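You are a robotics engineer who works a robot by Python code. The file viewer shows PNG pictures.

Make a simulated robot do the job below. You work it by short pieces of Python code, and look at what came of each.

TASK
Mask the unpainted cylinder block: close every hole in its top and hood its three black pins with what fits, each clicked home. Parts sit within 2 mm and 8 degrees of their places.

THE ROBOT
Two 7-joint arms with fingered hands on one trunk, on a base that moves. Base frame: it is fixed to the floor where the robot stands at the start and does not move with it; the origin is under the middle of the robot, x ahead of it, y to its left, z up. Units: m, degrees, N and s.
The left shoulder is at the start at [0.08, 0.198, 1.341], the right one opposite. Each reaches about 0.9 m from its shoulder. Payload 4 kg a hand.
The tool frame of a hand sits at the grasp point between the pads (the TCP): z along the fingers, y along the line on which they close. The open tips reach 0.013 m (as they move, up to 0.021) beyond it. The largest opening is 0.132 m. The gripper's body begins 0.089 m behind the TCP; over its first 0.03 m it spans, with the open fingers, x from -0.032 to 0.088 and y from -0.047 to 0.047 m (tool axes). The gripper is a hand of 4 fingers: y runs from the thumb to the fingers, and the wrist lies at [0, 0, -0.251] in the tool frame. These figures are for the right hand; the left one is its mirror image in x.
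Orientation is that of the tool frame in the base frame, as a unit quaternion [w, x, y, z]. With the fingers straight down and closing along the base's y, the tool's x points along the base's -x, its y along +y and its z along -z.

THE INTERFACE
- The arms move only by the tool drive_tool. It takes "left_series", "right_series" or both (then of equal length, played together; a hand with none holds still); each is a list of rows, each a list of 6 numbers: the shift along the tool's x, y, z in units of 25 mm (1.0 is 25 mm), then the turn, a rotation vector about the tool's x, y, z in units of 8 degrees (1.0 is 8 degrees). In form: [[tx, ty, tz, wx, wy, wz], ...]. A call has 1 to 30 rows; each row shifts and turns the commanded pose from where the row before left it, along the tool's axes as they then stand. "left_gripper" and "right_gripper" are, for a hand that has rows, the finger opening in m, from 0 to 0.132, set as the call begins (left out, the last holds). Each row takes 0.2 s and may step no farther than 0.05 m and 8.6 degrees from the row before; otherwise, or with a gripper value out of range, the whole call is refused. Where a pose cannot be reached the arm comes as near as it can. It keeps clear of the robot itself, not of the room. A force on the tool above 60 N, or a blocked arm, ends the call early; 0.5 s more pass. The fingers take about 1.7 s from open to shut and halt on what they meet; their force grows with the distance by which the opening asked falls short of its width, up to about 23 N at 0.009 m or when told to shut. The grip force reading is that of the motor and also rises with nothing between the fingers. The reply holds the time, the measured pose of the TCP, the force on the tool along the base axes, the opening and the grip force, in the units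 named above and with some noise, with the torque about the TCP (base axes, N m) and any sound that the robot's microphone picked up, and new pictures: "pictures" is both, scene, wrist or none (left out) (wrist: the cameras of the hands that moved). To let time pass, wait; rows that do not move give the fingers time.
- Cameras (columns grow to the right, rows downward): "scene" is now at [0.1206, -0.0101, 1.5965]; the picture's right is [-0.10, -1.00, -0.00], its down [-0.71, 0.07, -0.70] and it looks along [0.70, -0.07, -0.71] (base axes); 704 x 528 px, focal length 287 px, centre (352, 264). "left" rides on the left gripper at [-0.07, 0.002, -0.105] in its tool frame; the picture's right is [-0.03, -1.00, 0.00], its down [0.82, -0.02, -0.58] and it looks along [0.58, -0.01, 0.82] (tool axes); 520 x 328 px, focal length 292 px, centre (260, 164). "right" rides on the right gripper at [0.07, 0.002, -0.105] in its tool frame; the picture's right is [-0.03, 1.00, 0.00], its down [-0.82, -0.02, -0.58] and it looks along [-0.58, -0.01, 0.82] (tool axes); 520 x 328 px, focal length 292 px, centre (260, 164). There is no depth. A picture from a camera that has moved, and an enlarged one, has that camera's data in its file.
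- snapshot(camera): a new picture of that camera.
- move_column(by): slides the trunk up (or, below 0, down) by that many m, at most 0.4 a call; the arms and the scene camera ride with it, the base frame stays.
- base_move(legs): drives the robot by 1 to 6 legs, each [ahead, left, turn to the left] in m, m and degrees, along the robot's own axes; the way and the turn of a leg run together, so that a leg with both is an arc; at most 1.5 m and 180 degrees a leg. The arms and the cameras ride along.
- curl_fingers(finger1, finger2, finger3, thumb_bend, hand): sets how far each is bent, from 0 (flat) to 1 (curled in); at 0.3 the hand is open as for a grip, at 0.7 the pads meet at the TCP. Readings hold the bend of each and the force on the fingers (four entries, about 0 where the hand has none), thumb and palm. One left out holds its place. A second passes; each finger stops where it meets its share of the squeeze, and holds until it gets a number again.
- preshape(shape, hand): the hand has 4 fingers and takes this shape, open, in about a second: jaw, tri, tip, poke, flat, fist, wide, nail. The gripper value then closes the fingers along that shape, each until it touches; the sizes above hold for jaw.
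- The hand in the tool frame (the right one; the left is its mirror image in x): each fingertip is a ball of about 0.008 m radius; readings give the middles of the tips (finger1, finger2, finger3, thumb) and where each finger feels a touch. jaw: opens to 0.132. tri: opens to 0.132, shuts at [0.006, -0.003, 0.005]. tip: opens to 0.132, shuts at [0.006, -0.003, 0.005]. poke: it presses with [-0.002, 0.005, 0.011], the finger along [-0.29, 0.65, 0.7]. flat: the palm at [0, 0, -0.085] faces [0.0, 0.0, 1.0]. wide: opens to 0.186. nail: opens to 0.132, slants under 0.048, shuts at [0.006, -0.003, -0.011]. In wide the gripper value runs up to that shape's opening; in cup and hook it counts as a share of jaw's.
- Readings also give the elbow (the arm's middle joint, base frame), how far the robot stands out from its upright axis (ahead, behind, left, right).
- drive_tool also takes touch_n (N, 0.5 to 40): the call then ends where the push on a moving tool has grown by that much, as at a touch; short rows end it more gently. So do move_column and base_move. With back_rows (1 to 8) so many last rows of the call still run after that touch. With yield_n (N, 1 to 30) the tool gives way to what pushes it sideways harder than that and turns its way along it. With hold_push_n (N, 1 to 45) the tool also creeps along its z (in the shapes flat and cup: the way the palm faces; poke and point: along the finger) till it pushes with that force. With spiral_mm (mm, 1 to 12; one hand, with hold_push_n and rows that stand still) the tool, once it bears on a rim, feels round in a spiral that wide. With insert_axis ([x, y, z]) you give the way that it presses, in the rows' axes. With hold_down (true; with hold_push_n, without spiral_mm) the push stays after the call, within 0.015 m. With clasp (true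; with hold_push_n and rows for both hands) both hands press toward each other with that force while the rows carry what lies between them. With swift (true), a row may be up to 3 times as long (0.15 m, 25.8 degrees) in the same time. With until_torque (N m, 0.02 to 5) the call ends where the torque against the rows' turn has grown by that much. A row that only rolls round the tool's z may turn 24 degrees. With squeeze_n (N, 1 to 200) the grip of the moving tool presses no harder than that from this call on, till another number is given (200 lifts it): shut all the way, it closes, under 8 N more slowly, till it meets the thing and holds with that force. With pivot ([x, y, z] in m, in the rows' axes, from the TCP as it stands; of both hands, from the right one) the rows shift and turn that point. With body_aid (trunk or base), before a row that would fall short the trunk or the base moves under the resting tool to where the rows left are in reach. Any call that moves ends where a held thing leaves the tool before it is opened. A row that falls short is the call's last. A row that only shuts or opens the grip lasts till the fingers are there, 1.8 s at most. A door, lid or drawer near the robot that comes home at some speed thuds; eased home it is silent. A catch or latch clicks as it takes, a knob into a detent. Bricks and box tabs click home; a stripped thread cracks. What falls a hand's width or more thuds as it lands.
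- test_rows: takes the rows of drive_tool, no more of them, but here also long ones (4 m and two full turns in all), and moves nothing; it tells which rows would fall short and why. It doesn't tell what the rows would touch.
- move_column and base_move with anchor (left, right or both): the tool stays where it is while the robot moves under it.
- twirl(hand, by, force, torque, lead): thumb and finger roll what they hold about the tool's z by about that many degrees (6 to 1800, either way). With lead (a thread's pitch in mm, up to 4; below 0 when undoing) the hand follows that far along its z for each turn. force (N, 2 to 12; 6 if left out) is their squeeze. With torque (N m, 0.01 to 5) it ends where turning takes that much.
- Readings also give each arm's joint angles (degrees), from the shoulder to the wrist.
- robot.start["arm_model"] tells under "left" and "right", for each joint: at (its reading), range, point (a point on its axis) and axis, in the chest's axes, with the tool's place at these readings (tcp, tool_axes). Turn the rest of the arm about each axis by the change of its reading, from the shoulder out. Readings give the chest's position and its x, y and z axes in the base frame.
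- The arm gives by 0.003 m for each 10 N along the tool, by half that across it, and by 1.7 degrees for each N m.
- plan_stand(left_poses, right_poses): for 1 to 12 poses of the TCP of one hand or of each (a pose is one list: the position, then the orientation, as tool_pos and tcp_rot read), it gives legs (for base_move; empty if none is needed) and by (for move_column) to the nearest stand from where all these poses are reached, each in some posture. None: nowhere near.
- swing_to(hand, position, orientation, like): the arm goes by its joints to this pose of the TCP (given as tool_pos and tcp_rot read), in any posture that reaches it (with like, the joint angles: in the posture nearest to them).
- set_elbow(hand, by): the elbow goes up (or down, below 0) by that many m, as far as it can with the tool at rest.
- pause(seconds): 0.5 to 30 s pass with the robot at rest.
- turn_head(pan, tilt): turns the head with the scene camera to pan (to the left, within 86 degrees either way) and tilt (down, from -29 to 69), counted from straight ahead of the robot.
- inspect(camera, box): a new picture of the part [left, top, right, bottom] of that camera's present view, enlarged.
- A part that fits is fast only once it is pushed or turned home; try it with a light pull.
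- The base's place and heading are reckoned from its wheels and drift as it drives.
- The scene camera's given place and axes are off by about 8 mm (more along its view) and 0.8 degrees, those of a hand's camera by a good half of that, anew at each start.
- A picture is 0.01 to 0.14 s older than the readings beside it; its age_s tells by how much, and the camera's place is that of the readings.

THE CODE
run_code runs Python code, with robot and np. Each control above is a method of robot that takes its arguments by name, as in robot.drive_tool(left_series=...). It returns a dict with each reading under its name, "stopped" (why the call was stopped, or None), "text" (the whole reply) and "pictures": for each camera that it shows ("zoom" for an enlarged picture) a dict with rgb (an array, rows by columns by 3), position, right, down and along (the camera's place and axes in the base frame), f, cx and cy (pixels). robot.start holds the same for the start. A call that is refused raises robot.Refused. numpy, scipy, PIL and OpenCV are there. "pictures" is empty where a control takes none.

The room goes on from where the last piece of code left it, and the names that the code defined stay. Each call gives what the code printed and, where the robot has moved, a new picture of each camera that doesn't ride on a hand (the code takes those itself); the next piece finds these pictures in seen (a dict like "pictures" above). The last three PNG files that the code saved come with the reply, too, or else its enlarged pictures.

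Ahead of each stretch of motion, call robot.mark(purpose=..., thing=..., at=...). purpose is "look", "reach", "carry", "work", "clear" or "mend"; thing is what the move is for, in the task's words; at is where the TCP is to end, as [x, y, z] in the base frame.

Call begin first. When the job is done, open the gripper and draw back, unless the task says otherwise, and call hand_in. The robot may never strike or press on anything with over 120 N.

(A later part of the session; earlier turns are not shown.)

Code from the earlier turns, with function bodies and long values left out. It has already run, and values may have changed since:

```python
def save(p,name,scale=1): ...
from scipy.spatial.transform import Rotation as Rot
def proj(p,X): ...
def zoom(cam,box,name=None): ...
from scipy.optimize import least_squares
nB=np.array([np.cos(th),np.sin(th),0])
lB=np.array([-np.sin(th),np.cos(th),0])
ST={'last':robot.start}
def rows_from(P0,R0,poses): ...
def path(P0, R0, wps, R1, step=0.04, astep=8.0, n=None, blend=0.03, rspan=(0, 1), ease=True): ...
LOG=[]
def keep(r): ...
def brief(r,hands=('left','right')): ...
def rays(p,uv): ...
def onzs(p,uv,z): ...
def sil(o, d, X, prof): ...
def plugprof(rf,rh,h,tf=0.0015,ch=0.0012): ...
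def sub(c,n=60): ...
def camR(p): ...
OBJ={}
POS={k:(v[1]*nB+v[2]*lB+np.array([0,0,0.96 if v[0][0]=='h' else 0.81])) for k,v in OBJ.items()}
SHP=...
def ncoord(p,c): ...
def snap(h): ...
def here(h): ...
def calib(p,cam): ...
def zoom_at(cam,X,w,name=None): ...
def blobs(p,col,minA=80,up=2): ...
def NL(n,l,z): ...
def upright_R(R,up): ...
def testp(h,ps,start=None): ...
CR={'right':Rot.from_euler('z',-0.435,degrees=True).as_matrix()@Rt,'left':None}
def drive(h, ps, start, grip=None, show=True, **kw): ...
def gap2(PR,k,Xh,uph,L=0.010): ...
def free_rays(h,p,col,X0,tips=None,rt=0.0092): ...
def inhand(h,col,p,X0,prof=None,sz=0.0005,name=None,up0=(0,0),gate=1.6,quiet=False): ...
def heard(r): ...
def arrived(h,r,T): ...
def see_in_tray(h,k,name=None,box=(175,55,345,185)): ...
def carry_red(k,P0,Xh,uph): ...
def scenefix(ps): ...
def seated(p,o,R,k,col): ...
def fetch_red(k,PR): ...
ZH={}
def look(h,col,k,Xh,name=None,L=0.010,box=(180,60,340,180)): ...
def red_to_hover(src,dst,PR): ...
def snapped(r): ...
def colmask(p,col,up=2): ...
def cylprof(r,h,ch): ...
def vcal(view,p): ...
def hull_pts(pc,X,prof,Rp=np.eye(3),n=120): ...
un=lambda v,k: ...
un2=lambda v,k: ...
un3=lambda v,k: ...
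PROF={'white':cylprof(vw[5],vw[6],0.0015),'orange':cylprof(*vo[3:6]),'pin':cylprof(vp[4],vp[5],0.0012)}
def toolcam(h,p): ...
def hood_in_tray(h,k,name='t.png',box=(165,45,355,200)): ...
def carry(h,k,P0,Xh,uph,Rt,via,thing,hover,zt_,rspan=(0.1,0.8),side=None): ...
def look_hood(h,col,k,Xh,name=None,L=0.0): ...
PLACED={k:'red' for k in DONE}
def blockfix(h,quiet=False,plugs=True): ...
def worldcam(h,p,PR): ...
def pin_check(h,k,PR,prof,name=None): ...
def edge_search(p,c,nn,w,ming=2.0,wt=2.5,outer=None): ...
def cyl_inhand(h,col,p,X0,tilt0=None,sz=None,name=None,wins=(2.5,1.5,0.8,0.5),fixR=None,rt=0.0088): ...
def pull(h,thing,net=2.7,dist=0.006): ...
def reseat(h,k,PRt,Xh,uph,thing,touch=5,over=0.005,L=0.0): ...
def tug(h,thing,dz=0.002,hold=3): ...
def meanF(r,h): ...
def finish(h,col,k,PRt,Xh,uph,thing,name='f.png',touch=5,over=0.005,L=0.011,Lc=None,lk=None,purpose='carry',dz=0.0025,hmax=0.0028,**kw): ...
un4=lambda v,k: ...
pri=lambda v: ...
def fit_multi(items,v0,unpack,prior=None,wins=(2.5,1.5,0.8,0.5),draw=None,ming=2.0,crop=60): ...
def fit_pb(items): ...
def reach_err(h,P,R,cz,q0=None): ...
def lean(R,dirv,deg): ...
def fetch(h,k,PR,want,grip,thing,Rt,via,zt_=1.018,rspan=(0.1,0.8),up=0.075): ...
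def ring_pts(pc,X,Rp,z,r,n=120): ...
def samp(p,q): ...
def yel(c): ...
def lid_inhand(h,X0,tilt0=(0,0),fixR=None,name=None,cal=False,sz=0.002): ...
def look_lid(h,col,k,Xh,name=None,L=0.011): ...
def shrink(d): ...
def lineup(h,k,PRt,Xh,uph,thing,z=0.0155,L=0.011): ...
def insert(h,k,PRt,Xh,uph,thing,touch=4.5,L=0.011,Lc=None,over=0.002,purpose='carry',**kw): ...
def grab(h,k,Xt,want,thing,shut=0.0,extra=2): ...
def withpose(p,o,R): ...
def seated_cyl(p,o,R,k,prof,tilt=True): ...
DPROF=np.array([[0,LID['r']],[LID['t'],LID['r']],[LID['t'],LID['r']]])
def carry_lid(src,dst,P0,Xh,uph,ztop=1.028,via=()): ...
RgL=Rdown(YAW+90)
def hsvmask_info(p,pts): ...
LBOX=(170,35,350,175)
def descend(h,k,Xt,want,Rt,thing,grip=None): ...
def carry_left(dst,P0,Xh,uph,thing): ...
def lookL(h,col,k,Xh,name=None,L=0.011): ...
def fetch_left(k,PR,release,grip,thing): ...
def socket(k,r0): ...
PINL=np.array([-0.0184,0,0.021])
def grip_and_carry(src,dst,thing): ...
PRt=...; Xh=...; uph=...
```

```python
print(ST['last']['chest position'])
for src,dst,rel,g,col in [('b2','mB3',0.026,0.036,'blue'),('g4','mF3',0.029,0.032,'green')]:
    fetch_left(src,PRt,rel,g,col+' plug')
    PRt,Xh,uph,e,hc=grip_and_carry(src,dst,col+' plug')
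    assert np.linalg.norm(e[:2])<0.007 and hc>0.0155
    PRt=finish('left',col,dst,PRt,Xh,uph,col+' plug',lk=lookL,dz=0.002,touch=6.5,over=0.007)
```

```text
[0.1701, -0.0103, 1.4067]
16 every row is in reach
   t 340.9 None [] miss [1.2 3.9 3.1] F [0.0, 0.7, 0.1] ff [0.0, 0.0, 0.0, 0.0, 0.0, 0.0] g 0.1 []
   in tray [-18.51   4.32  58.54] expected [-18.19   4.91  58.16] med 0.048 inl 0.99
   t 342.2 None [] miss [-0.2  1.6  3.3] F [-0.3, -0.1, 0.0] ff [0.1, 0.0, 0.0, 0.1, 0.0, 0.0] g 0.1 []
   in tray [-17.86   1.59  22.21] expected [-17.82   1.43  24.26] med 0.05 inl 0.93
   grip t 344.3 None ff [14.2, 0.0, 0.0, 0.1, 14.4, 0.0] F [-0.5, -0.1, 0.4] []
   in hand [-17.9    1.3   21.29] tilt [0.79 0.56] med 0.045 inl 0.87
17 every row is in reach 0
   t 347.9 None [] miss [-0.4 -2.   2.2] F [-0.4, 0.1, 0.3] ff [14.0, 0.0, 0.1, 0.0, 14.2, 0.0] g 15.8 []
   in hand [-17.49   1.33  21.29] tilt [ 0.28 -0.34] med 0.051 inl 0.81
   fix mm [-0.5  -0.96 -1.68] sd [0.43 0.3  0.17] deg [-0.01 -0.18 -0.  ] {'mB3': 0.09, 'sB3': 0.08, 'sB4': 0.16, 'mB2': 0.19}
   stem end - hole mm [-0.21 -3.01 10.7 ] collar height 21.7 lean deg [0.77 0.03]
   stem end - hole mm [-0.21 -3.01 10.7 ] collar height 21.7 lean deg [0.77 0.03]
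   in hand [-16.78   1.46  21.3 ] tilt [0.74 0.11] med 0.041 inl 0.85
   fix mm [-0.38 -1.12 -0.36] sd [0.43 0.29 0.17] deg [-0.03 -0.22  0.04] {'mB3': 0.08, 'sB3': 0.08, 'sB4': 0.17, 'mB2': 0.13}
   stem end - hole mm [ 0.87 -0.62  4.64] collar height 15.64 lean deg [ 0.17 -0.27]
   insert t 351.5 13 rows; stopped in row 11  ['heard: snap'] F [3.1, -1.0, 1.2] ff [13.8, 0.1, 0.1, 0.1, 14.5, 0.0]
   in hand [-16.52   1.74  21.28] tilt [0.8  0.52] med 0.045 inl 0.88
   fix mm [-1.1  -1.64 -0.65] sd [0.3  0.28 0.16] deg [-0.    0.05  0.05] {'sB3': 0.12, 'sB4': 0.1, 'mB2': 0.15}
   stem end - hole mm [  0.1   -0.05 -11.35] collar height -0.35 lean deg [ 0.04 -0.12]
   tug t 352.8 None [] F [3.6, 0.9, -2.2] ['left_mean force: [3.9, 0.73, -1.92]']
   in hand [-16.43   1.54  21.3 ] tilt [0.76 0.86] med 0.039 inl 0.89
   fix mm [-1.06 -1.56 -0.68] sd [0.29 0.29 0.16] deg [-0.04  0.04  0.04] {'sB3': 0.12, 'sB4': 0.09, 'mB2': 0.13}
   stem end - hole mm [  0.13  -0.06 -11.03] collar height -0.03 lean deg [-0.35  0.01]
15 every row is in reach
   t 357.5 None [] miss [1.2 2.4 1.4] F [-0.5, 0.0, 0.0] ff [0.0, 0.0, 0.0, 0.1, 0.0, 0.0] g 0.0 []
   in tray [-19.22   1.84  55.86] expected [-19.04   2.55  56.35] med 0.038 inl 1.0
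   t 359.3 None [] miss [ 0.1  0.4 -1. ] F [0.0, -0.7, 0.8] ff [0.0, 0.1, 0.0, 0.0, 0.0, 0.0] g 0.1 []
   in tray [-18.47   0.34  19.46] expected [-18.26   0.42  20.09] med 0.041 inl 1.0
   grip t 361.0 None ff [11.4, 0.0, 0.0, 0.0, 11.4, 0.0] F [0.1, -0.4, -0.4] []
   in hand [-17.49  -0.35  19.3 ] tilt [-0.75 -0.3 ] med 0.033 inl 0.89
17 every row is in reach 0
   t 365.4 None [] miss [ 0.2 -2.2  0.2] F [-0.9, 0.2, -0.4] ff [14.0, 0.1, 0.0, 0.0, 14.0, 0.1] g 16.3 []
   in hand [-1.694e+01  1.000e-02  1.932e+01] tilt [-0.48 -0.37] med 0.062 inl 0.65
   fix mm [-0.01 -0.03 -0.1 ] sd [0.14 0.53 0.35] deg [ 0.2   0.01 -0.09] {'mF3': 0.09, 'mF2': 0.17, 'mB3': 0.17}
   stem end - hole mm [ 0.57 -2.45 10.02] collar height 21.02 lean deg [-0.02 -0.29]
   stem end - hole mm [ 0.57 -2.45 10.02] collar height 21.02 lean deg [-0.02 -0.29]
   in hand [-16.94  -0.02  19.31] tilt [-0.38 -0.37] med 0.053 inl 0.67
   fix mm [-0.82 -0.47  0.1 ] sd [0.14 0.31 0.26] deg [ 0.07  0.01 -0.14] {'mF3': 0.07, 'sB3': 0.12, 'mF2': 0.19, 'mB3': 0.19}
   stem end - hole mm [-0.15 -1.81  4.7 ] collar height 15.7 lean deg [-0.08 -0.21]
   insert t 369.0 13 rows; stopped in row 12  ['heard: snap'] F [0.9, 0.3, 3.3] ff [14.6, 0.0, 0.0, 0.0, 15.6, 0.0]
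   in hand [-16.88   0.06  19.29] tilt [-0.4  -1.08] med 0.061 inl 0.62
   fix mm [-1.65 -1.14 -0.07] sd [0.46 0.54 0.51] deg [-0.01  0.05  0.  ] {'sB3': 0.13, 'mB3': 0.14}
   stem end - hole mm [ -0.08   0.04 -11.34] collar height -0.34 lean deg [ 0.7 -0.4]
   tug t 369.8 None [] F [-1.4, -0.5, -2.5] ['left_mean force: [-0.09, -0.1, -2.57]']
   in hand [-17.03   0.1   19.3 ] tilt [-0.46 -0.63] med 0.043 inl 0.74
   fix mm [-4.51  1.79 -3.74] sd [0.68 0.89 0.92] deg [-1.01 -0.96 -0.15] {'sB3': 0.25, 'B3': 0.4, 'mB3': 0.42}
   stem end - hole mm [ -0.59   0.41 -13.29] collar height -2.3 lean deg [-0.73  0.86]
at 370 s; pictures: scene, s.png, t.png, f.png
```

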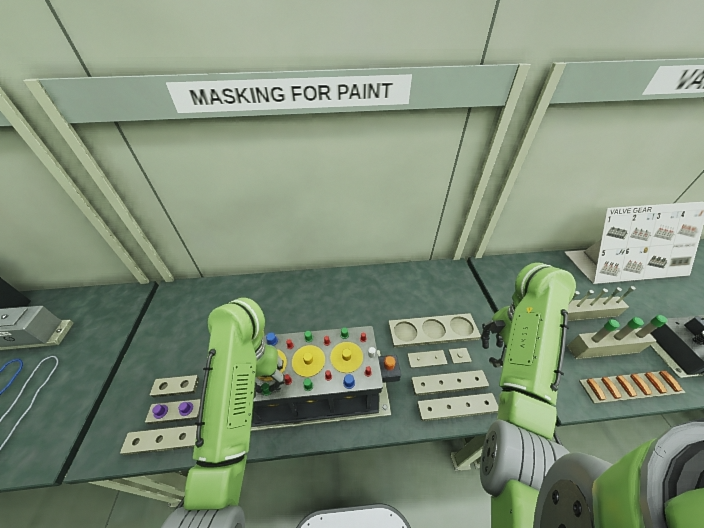

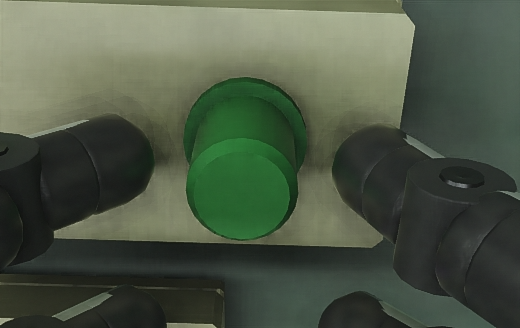

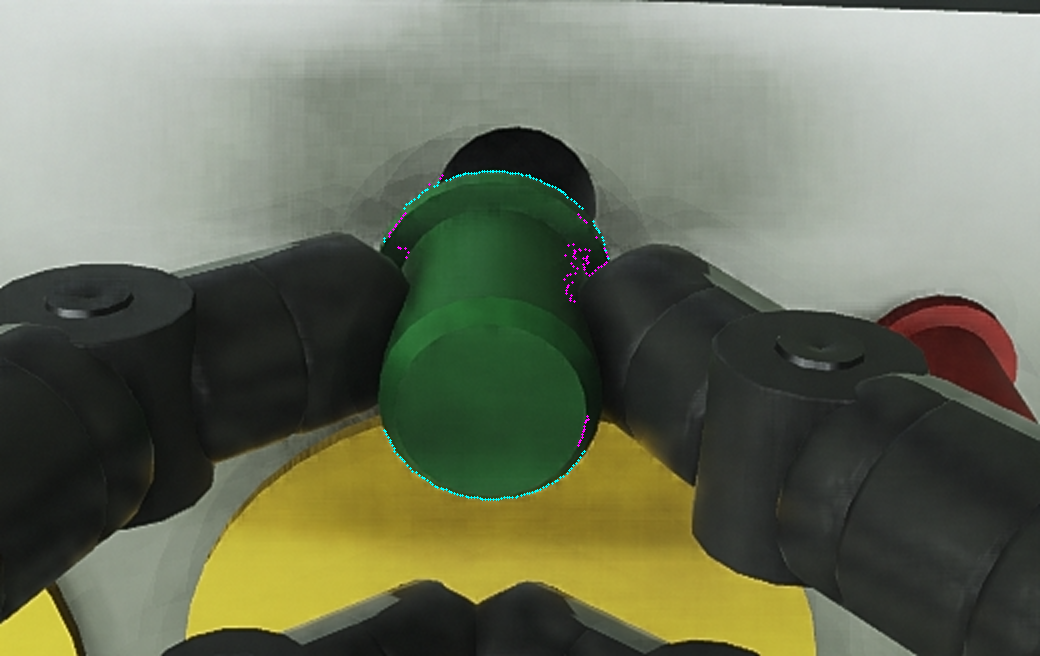

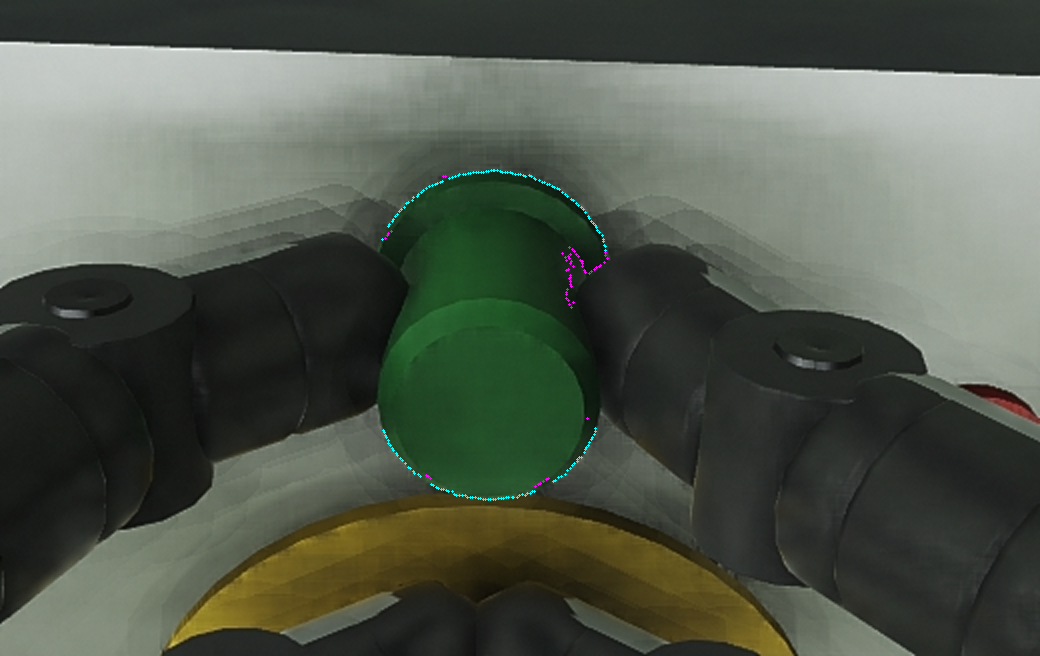

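```python
P0,R0_=here('left'); parkL=NL(0.59,0.52,1.02)
ps=[(P0,R0_),(P0+[0,0,0.012],R0_),(P0+[0,0,0.03],R0_)]
ps+=path(*ps[-1],[np.r_[P0[:2],1.03],parkL],RgL,blend=0.04,step=0.045)
t=testp('left',ps[1:]); print(t); assert 'every row' in t
robot.mark(purpose='clear',thing='green plug',at=parkL.tolist())
r=drive('left',ps,(P0,R0_),grip=0.026,show=False); arrived('left',r,parkL)
print([ (l['time_s'],[x for x in l['text'].split('\n') if x.startswith('heard')]) for l in LOG if 'heard' in l['text']])
pa=zoom_at('scene',POS['B3'],95,'a.png'); pb=zoom_at('scene',POS['B1']-0.03*lB,95,'b.png'); pm=zoom_at('scene',POS['B2'],95)
pall=zoom_at('scene',POS['B2']-0.02*lB,200,'c.png')
# fix the camera on the block's placed plugs, then read each part's height against the rest
pf=calib(snap('scene'),'scene'); o0=pf['position']; R0c=camR(pf); E=[]
groups={id(pa):['sB4','sF4','mB3','mF3'],id(pm):['sB3','sF3','mB2','mF2','sB2','sF2'],id(pb):['sB1','sF1','mB1','mF1']}
for p in [pa,pm,pb]:
    pc=calib(p,'scene')
    for k in groups[id(p)]:
        u=proj(pc,POS[k]+[0,0,0.012]); c=min(blobs(p,PLACED[k],100),key=lambda c:np.linalg.norm(c.mean(0)-u)); E.append((k,ncoord(p,sub(c,60)),plugprof(*SHP[PLACED[k]])))
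f=lambda v:np.concatenate([sil(o0+v[:3],nc@(Rot.from_rotvec(v[3:]).as_matrix()@R0c).T,POS[k],pr)*1000/0.4 for k,nc,pr in E]+[v[:3]/0.002,v[3:]/np.radians(0.15)])
v=least_squares(f,np.zeros(6),x_scale=[0.001]*3+[0.002]*3,loss='soft_l1').x; o=o0+v[:3]; R=Rot.from_rotvec(v[3:]).as_matrix()@R0c
print((v[:3]*1000).round(1),np.degrees(v[3:]).round(2))
for p in [pa,pm,pb]:
    for k in groups[id(p)]: seated(p,o,R,k,PLACED[k])
seated_cyl(pa,o,R,'pL',PROF['white']); seated_cyl(pb,o,R,'pR',PROF['white']); seated_cyl(pb,o,R,'pB',PROF['orange']); seated_cyl(pa,o,R,'B3',DPROF); seated_cyl(pm,o,R,'B2',DPROF); seated_cyl(pb,o,R,'B1',DPROF)
```

```text
every row is in reach
   t 374.1 None [] miss [-0.9  0.3  2.4] F [-0.1, -0.5, 0.5] ff [0.0, 0.0, 0.0, 0.0, 0.0, 0.1] g 0.0 []
[(21.6, ['heard: snap']), (42.6, ['heard: snap']), (57.5, ['heard: snap']), (71.8, ['heard: snap']), (89.0, ['heard: snap']), (103.0, ['heard: snap']), (117.8, ['heard: snap']), (131.7, ['heard: snap']), (148.1, ['heard: snap']), (149.4, ['heard: pop']), (153.4, ['heard: snap']), (156.6, ['heard: pop']), (158.9, ['heard: snap']), (175.0, ['heard: snap']), (193.7, ['heard: snap']), (210.3, ['heard: snap']), (216.6, ['heard: pop']), (231.1, ['heard: snap']), (248.1, ['heard: snap']), (259.1, ['heard: snap']), (280.5, ['heard: snap']), (298.6, ['heard: snap']), (317.3, ['heard: snap']), (334.9, ['heard: snap']), (351.5, ['heard: snap']), (369.0, ['heard: snap'])]
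[ 0.2 -0.3 -0.2] [ 0.01  0.03 -0.01]
   sB4 red height mm 0.31 tilt [ 0.2 -0.7] med 0.06
   sF4 red height mm 0.04 tilt [ 0.1 -0.3] med 0.05
   mB3 blue height mm 0.40 tilt [ 0.4 -1.4] med 0.06
   mF3 green height mm 0.34 tilt [ 0.3 -0.2] med 0.04
   sB3 red height mm -0.10 tilt [ 0.  -0.3] med 0.05
   sF3 red height mm -0.18 tilt [-0.1 -0.2] med 0.06
   mB2 green height mm 0.23 tilt [-0.1 -0.7] med 0.06
   mF2 green height mm 0.10 tilt [ 0.  -0.3] med 0.04
   sB2 red height mm -0.00 tilt [-0.1 -0.1] med 0.05
   sF2 red height mm -0.28 tilt [-0.2 -0.2] med 0.05
   sB1 red height mm 0.15 tilt [-0.  -0.4] med 0.05
   sF1 red height mm 0.29 tilt [ 0.  -0.4] med 0.04
   mB1 green height mm 0.41 tilt [-0.2 -1.1] med 0.06
   mF1 blue height mm 0.65 tilt [-0.1 -0.6] med 0.04
   pL height mm 1.18 tilt [ 0.4 -0.7] med 0.04 152
   pR height mm 0.20 tilt [ 0.3 -0.5] med 0.06 157
   pB height mm -0.40 tilt [1.2 0.4] med 0.06 157
   B3 height mm 1.70 tilt [0.  0.9] med 0.06 160
   B2 height mm 1.55 tilt [0.3 0.8] med 0.04 160
   B1 height mm 1.83 tilt [0.5 1. ] med 0.03 160
at 374 s; pictures: scene, a.png, b.png, c.png
```

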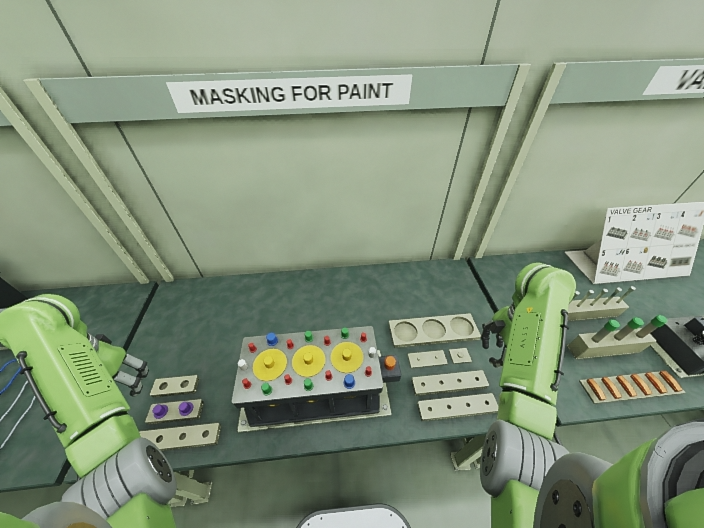

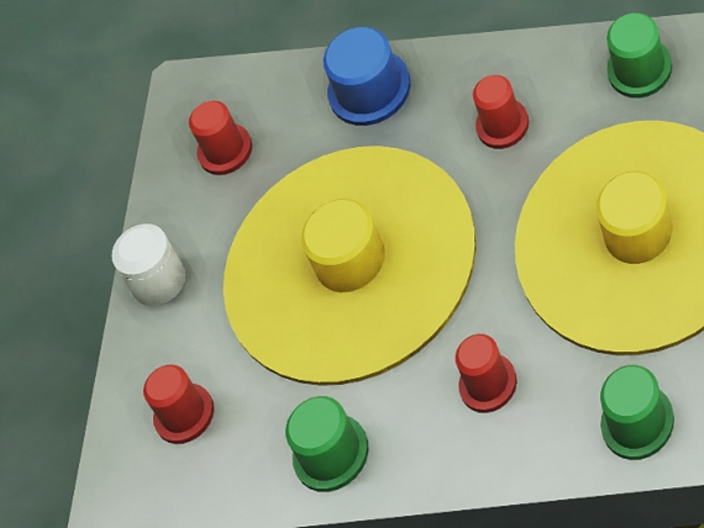

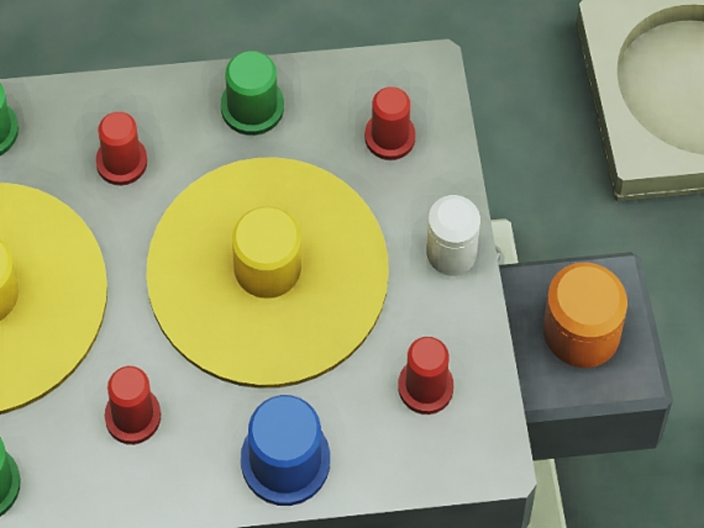

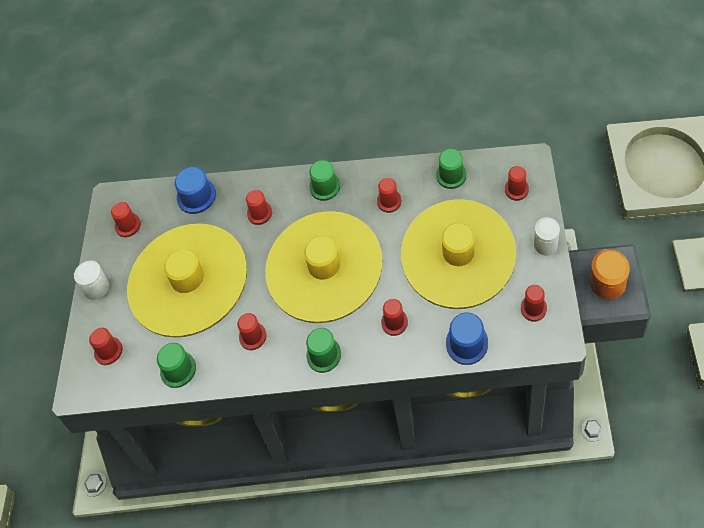

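```python
ax_=(POS['sB4']+POS['sF4']-POS['sB1']-POS['sF1'])/2; L_=np.linalg.norm(ax_); ax_/=L_; ctr=np.mean([POS[k] for k in ['sB4','sF4','sB1','sF1']],0); ay_=np.array([ax_[1],-ax_[0],0])
print('span',L_,[(k,round(float((POS[k]-ctr)@ax_*1000),2),round(float((POS[k]-ctr)@ay_*1000),2)) for k in ['pL','pR','sB4','sF4','sB1','sF1','B1','B3']])
def xy_fit(p,pc,X,prof,outer=False):
    X=X.copy(); ppm=pc['f']/((X-pc['position'])@pc['along'])/1000
    for w in [1.5,1.0,0.6,0.6]:
        c,nn=hull_pts(pc,X,prof,n=200); q,ok=edge_search(p,c,nn,max(1.5,w*ppm),wt=4); d=rays(pc,q[ok])
        s=least_squares(lambda v:sil(pc['position'],d,[*v,X[2]],prof)*1000,X[:2],x_scale=0.001,loss='cauchy',f_scale=0.25); X[:2]=s.x
    return X,np.median(np.abs(s.fun))
def top_fit(p,pc,X,h,r):
    X=X+[0,0,h]; ppm=pc['f']/((X-pc['position'])@pc['along'])/1000
    for w in [1.0,0.7,0.5]:
        c,nn=ring_pts(pc,X,np.eye(3),0,r); q,ok=edge_search(p,c,nn,max(1.5,w*ppm),ming=0.8); Y=onzs(pc,q[ok],X[2])[:,:2]
        s=least_squares(lambda v:(np.linalg.norm(Y-v,axis=1)-r)*1000,X[:2],x_scale=0.001,loss='cauchy',f_scale=0.2); X[:2]=s.x
    return X
for rep in range(2):
  for k,nb,sg in [('pL',['sB4','sF4'],1),('pR',['sB1','sF1'],-1)]:
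    p=zoom_at('scene',POS[k]+[0,0,0.01]-sg*0.008*ax_,78,'%s.png'%k); pc=withpose(p,o,R); offs=[]
    for j in nb:
        u=proj(pc,POS[j]+[0,0,0.012]); c=min(blobs(p,'red',100),key=lambda c:np.linalg.norm(c.mean(0)-u)); d=rays(pc,sub(c,150))
        s=least_squares(lambda v:sil(o,d,[*v,POS[j][2]],plugprof(*SHP['red']))*1000,POS[j][:2],x_scale=0.001,loss='cauchy',f_scale=0.25); offs.append(s.x-POS[j][:2])
    off=np.mean(offs,0); X0=ctr+sg*0.166*L_/0.3*ax_
    X,m=xy_fit(p,pc,X0,PROF['white']); dv=(X0-o); hd=dv[:2]/np.linalg.norm(dv[:2]); tn=np.linalg.norm(dv[:2])/-dv[2]
    dd=(X-X0)[:2]-off
    print(k,'red offs',np.round(np.array(offs)*1000,2).tolist(),'height mm %.2f'%(dd@hd/tn*1000),'across %.2f'%((dd[0]*hd[1]-dd[1]*hd[0])*1000),'med %.2f'%m)
```

```text
span 0.3002100033451062 [('pL', 166.05, -0.23), ('pR', -166.06, 0.2), ('sB4', 150.1, 47.93), ('sF4', 150.11, -47.93), ('sB1', -150.05, 47.99), ('sF1', -150.16, -47.99), ('B1', -100.12, -0.01), ('B3', 100.15, 0.03)]
pL red offs [[0.08, 0.02], [-0.07, 0.01]] height mm 0.44 across -0.05 med 0.07
pR red offs [[0.02, 0.05], [0.03, 0.05]] height mm 0.33 across -0.01 med 0.05
pL red offs [[0.09, 0.02], [-0.07, 0.01]] height mm 0.43 across -0.05 med 0.07
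pR red offs [[0.02, 0.05], [0.03, 0.05]] height mm 0.33 across -0.00 med 0.05
at 374 s; pictures: pL.png, pR.png
```

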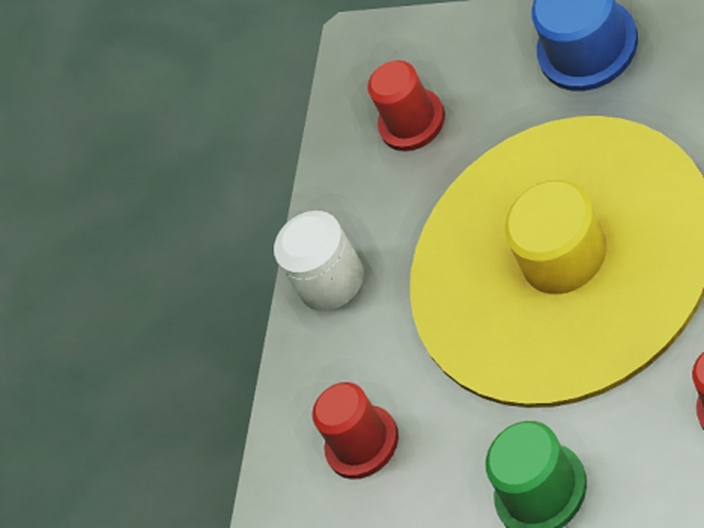

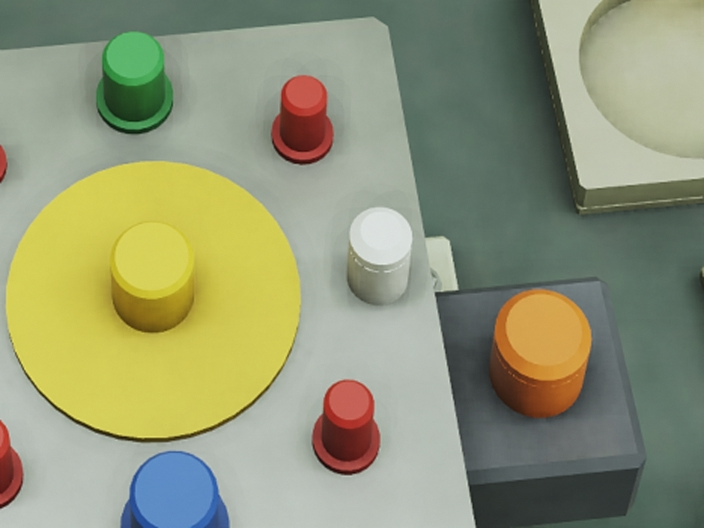

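```python
PL_,RL_=here('left'); PR_,RR_=here('right')
pl=path(PL_,RL_,[PL_-0.04*nB+0.05*lB],RL_,n=5); pr=path(PR_,RR_,[PR_-0.04*nB-0.05*lB],RR_,n=5)
rl,rr=rows_from(PL_,RL_,pl),rows_from(PR_,RR_,pr)
t=robot.test_rows(left_series=rl,right_series=rr)['text']; print(t.split('\n')[0]); assert 'every row' in t
robot.mark(purpose='clear',thing='cylinder block',at=pl[-1][0].tolist())
r=keep(robot.drive_tool(left_series=rl,right_series=rr,left_gripper=0.11,right_gripper=0.11)); brief(r)
zoom('scene',[120,290,510,460],'final.png')
```

```text
every row is in reach
t 375.6 stopped: None
  > left joints allow a turn about the tool's z of: [170.0, -200.0]
  > right joints allow a turn about the tool's z of: [280.0, -80.0]
  left [0.6849 0.3924 1.0219] yaw 164.5 z [ 0.002 -0.    -1.   ] F [0.2, -0.6, 0.1] T [-0.04, 0.04, 0.0] w 0.1084 g 0.1
     tips [[-0.0177, 0.0632, 0.0053], [0.0177, 0.0629, 0.0049], [0.0188, -0.0634, 0.0053], [-0.0182, -0.063, 0.0046]] ff [0.0, 0.1, 0.0, 0.0, 0.0, 0.0]
  right [ 0.4201 -0.5513  1.0018] yaw 74.1 z [ 0.002  0.004 -1.   ] F [-0.2, 1.3, -0.5] T [-0.02, -0.04, 0.02] w 0.1096 g 0.0
     tips [[0.0171, 0.0626, 0.0053], [-0.0175, 0.0635, 0.0066], [-0.0177, -0.0628, 0.0039], [0.0187, -0.0629, 0.0047]] ff [0.0, 0.0, 0.0, 0.1, 0.0, 0.0]
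at 376 s; pictures: scene, final.png
```

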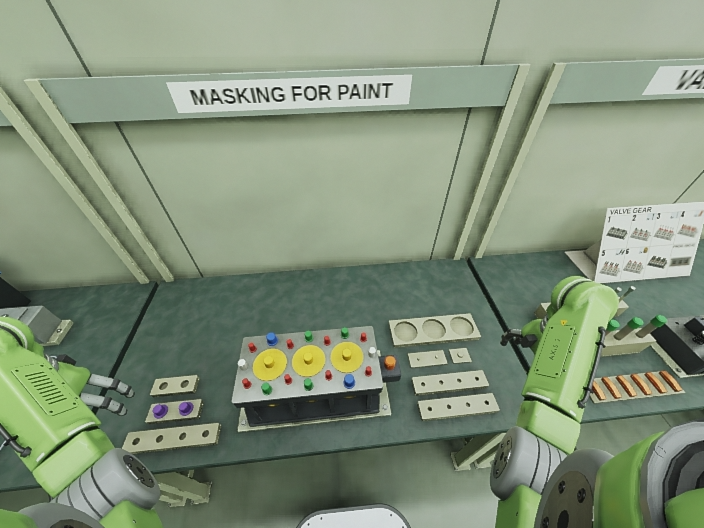

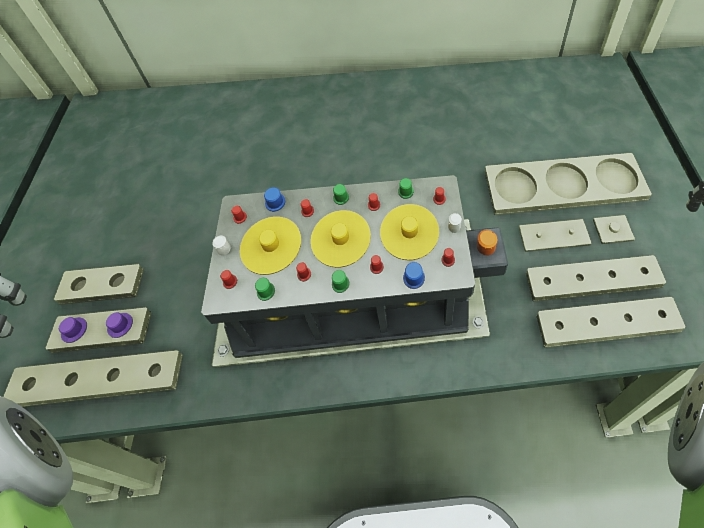

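Request:
hand_in()

```text
Handed in.
```

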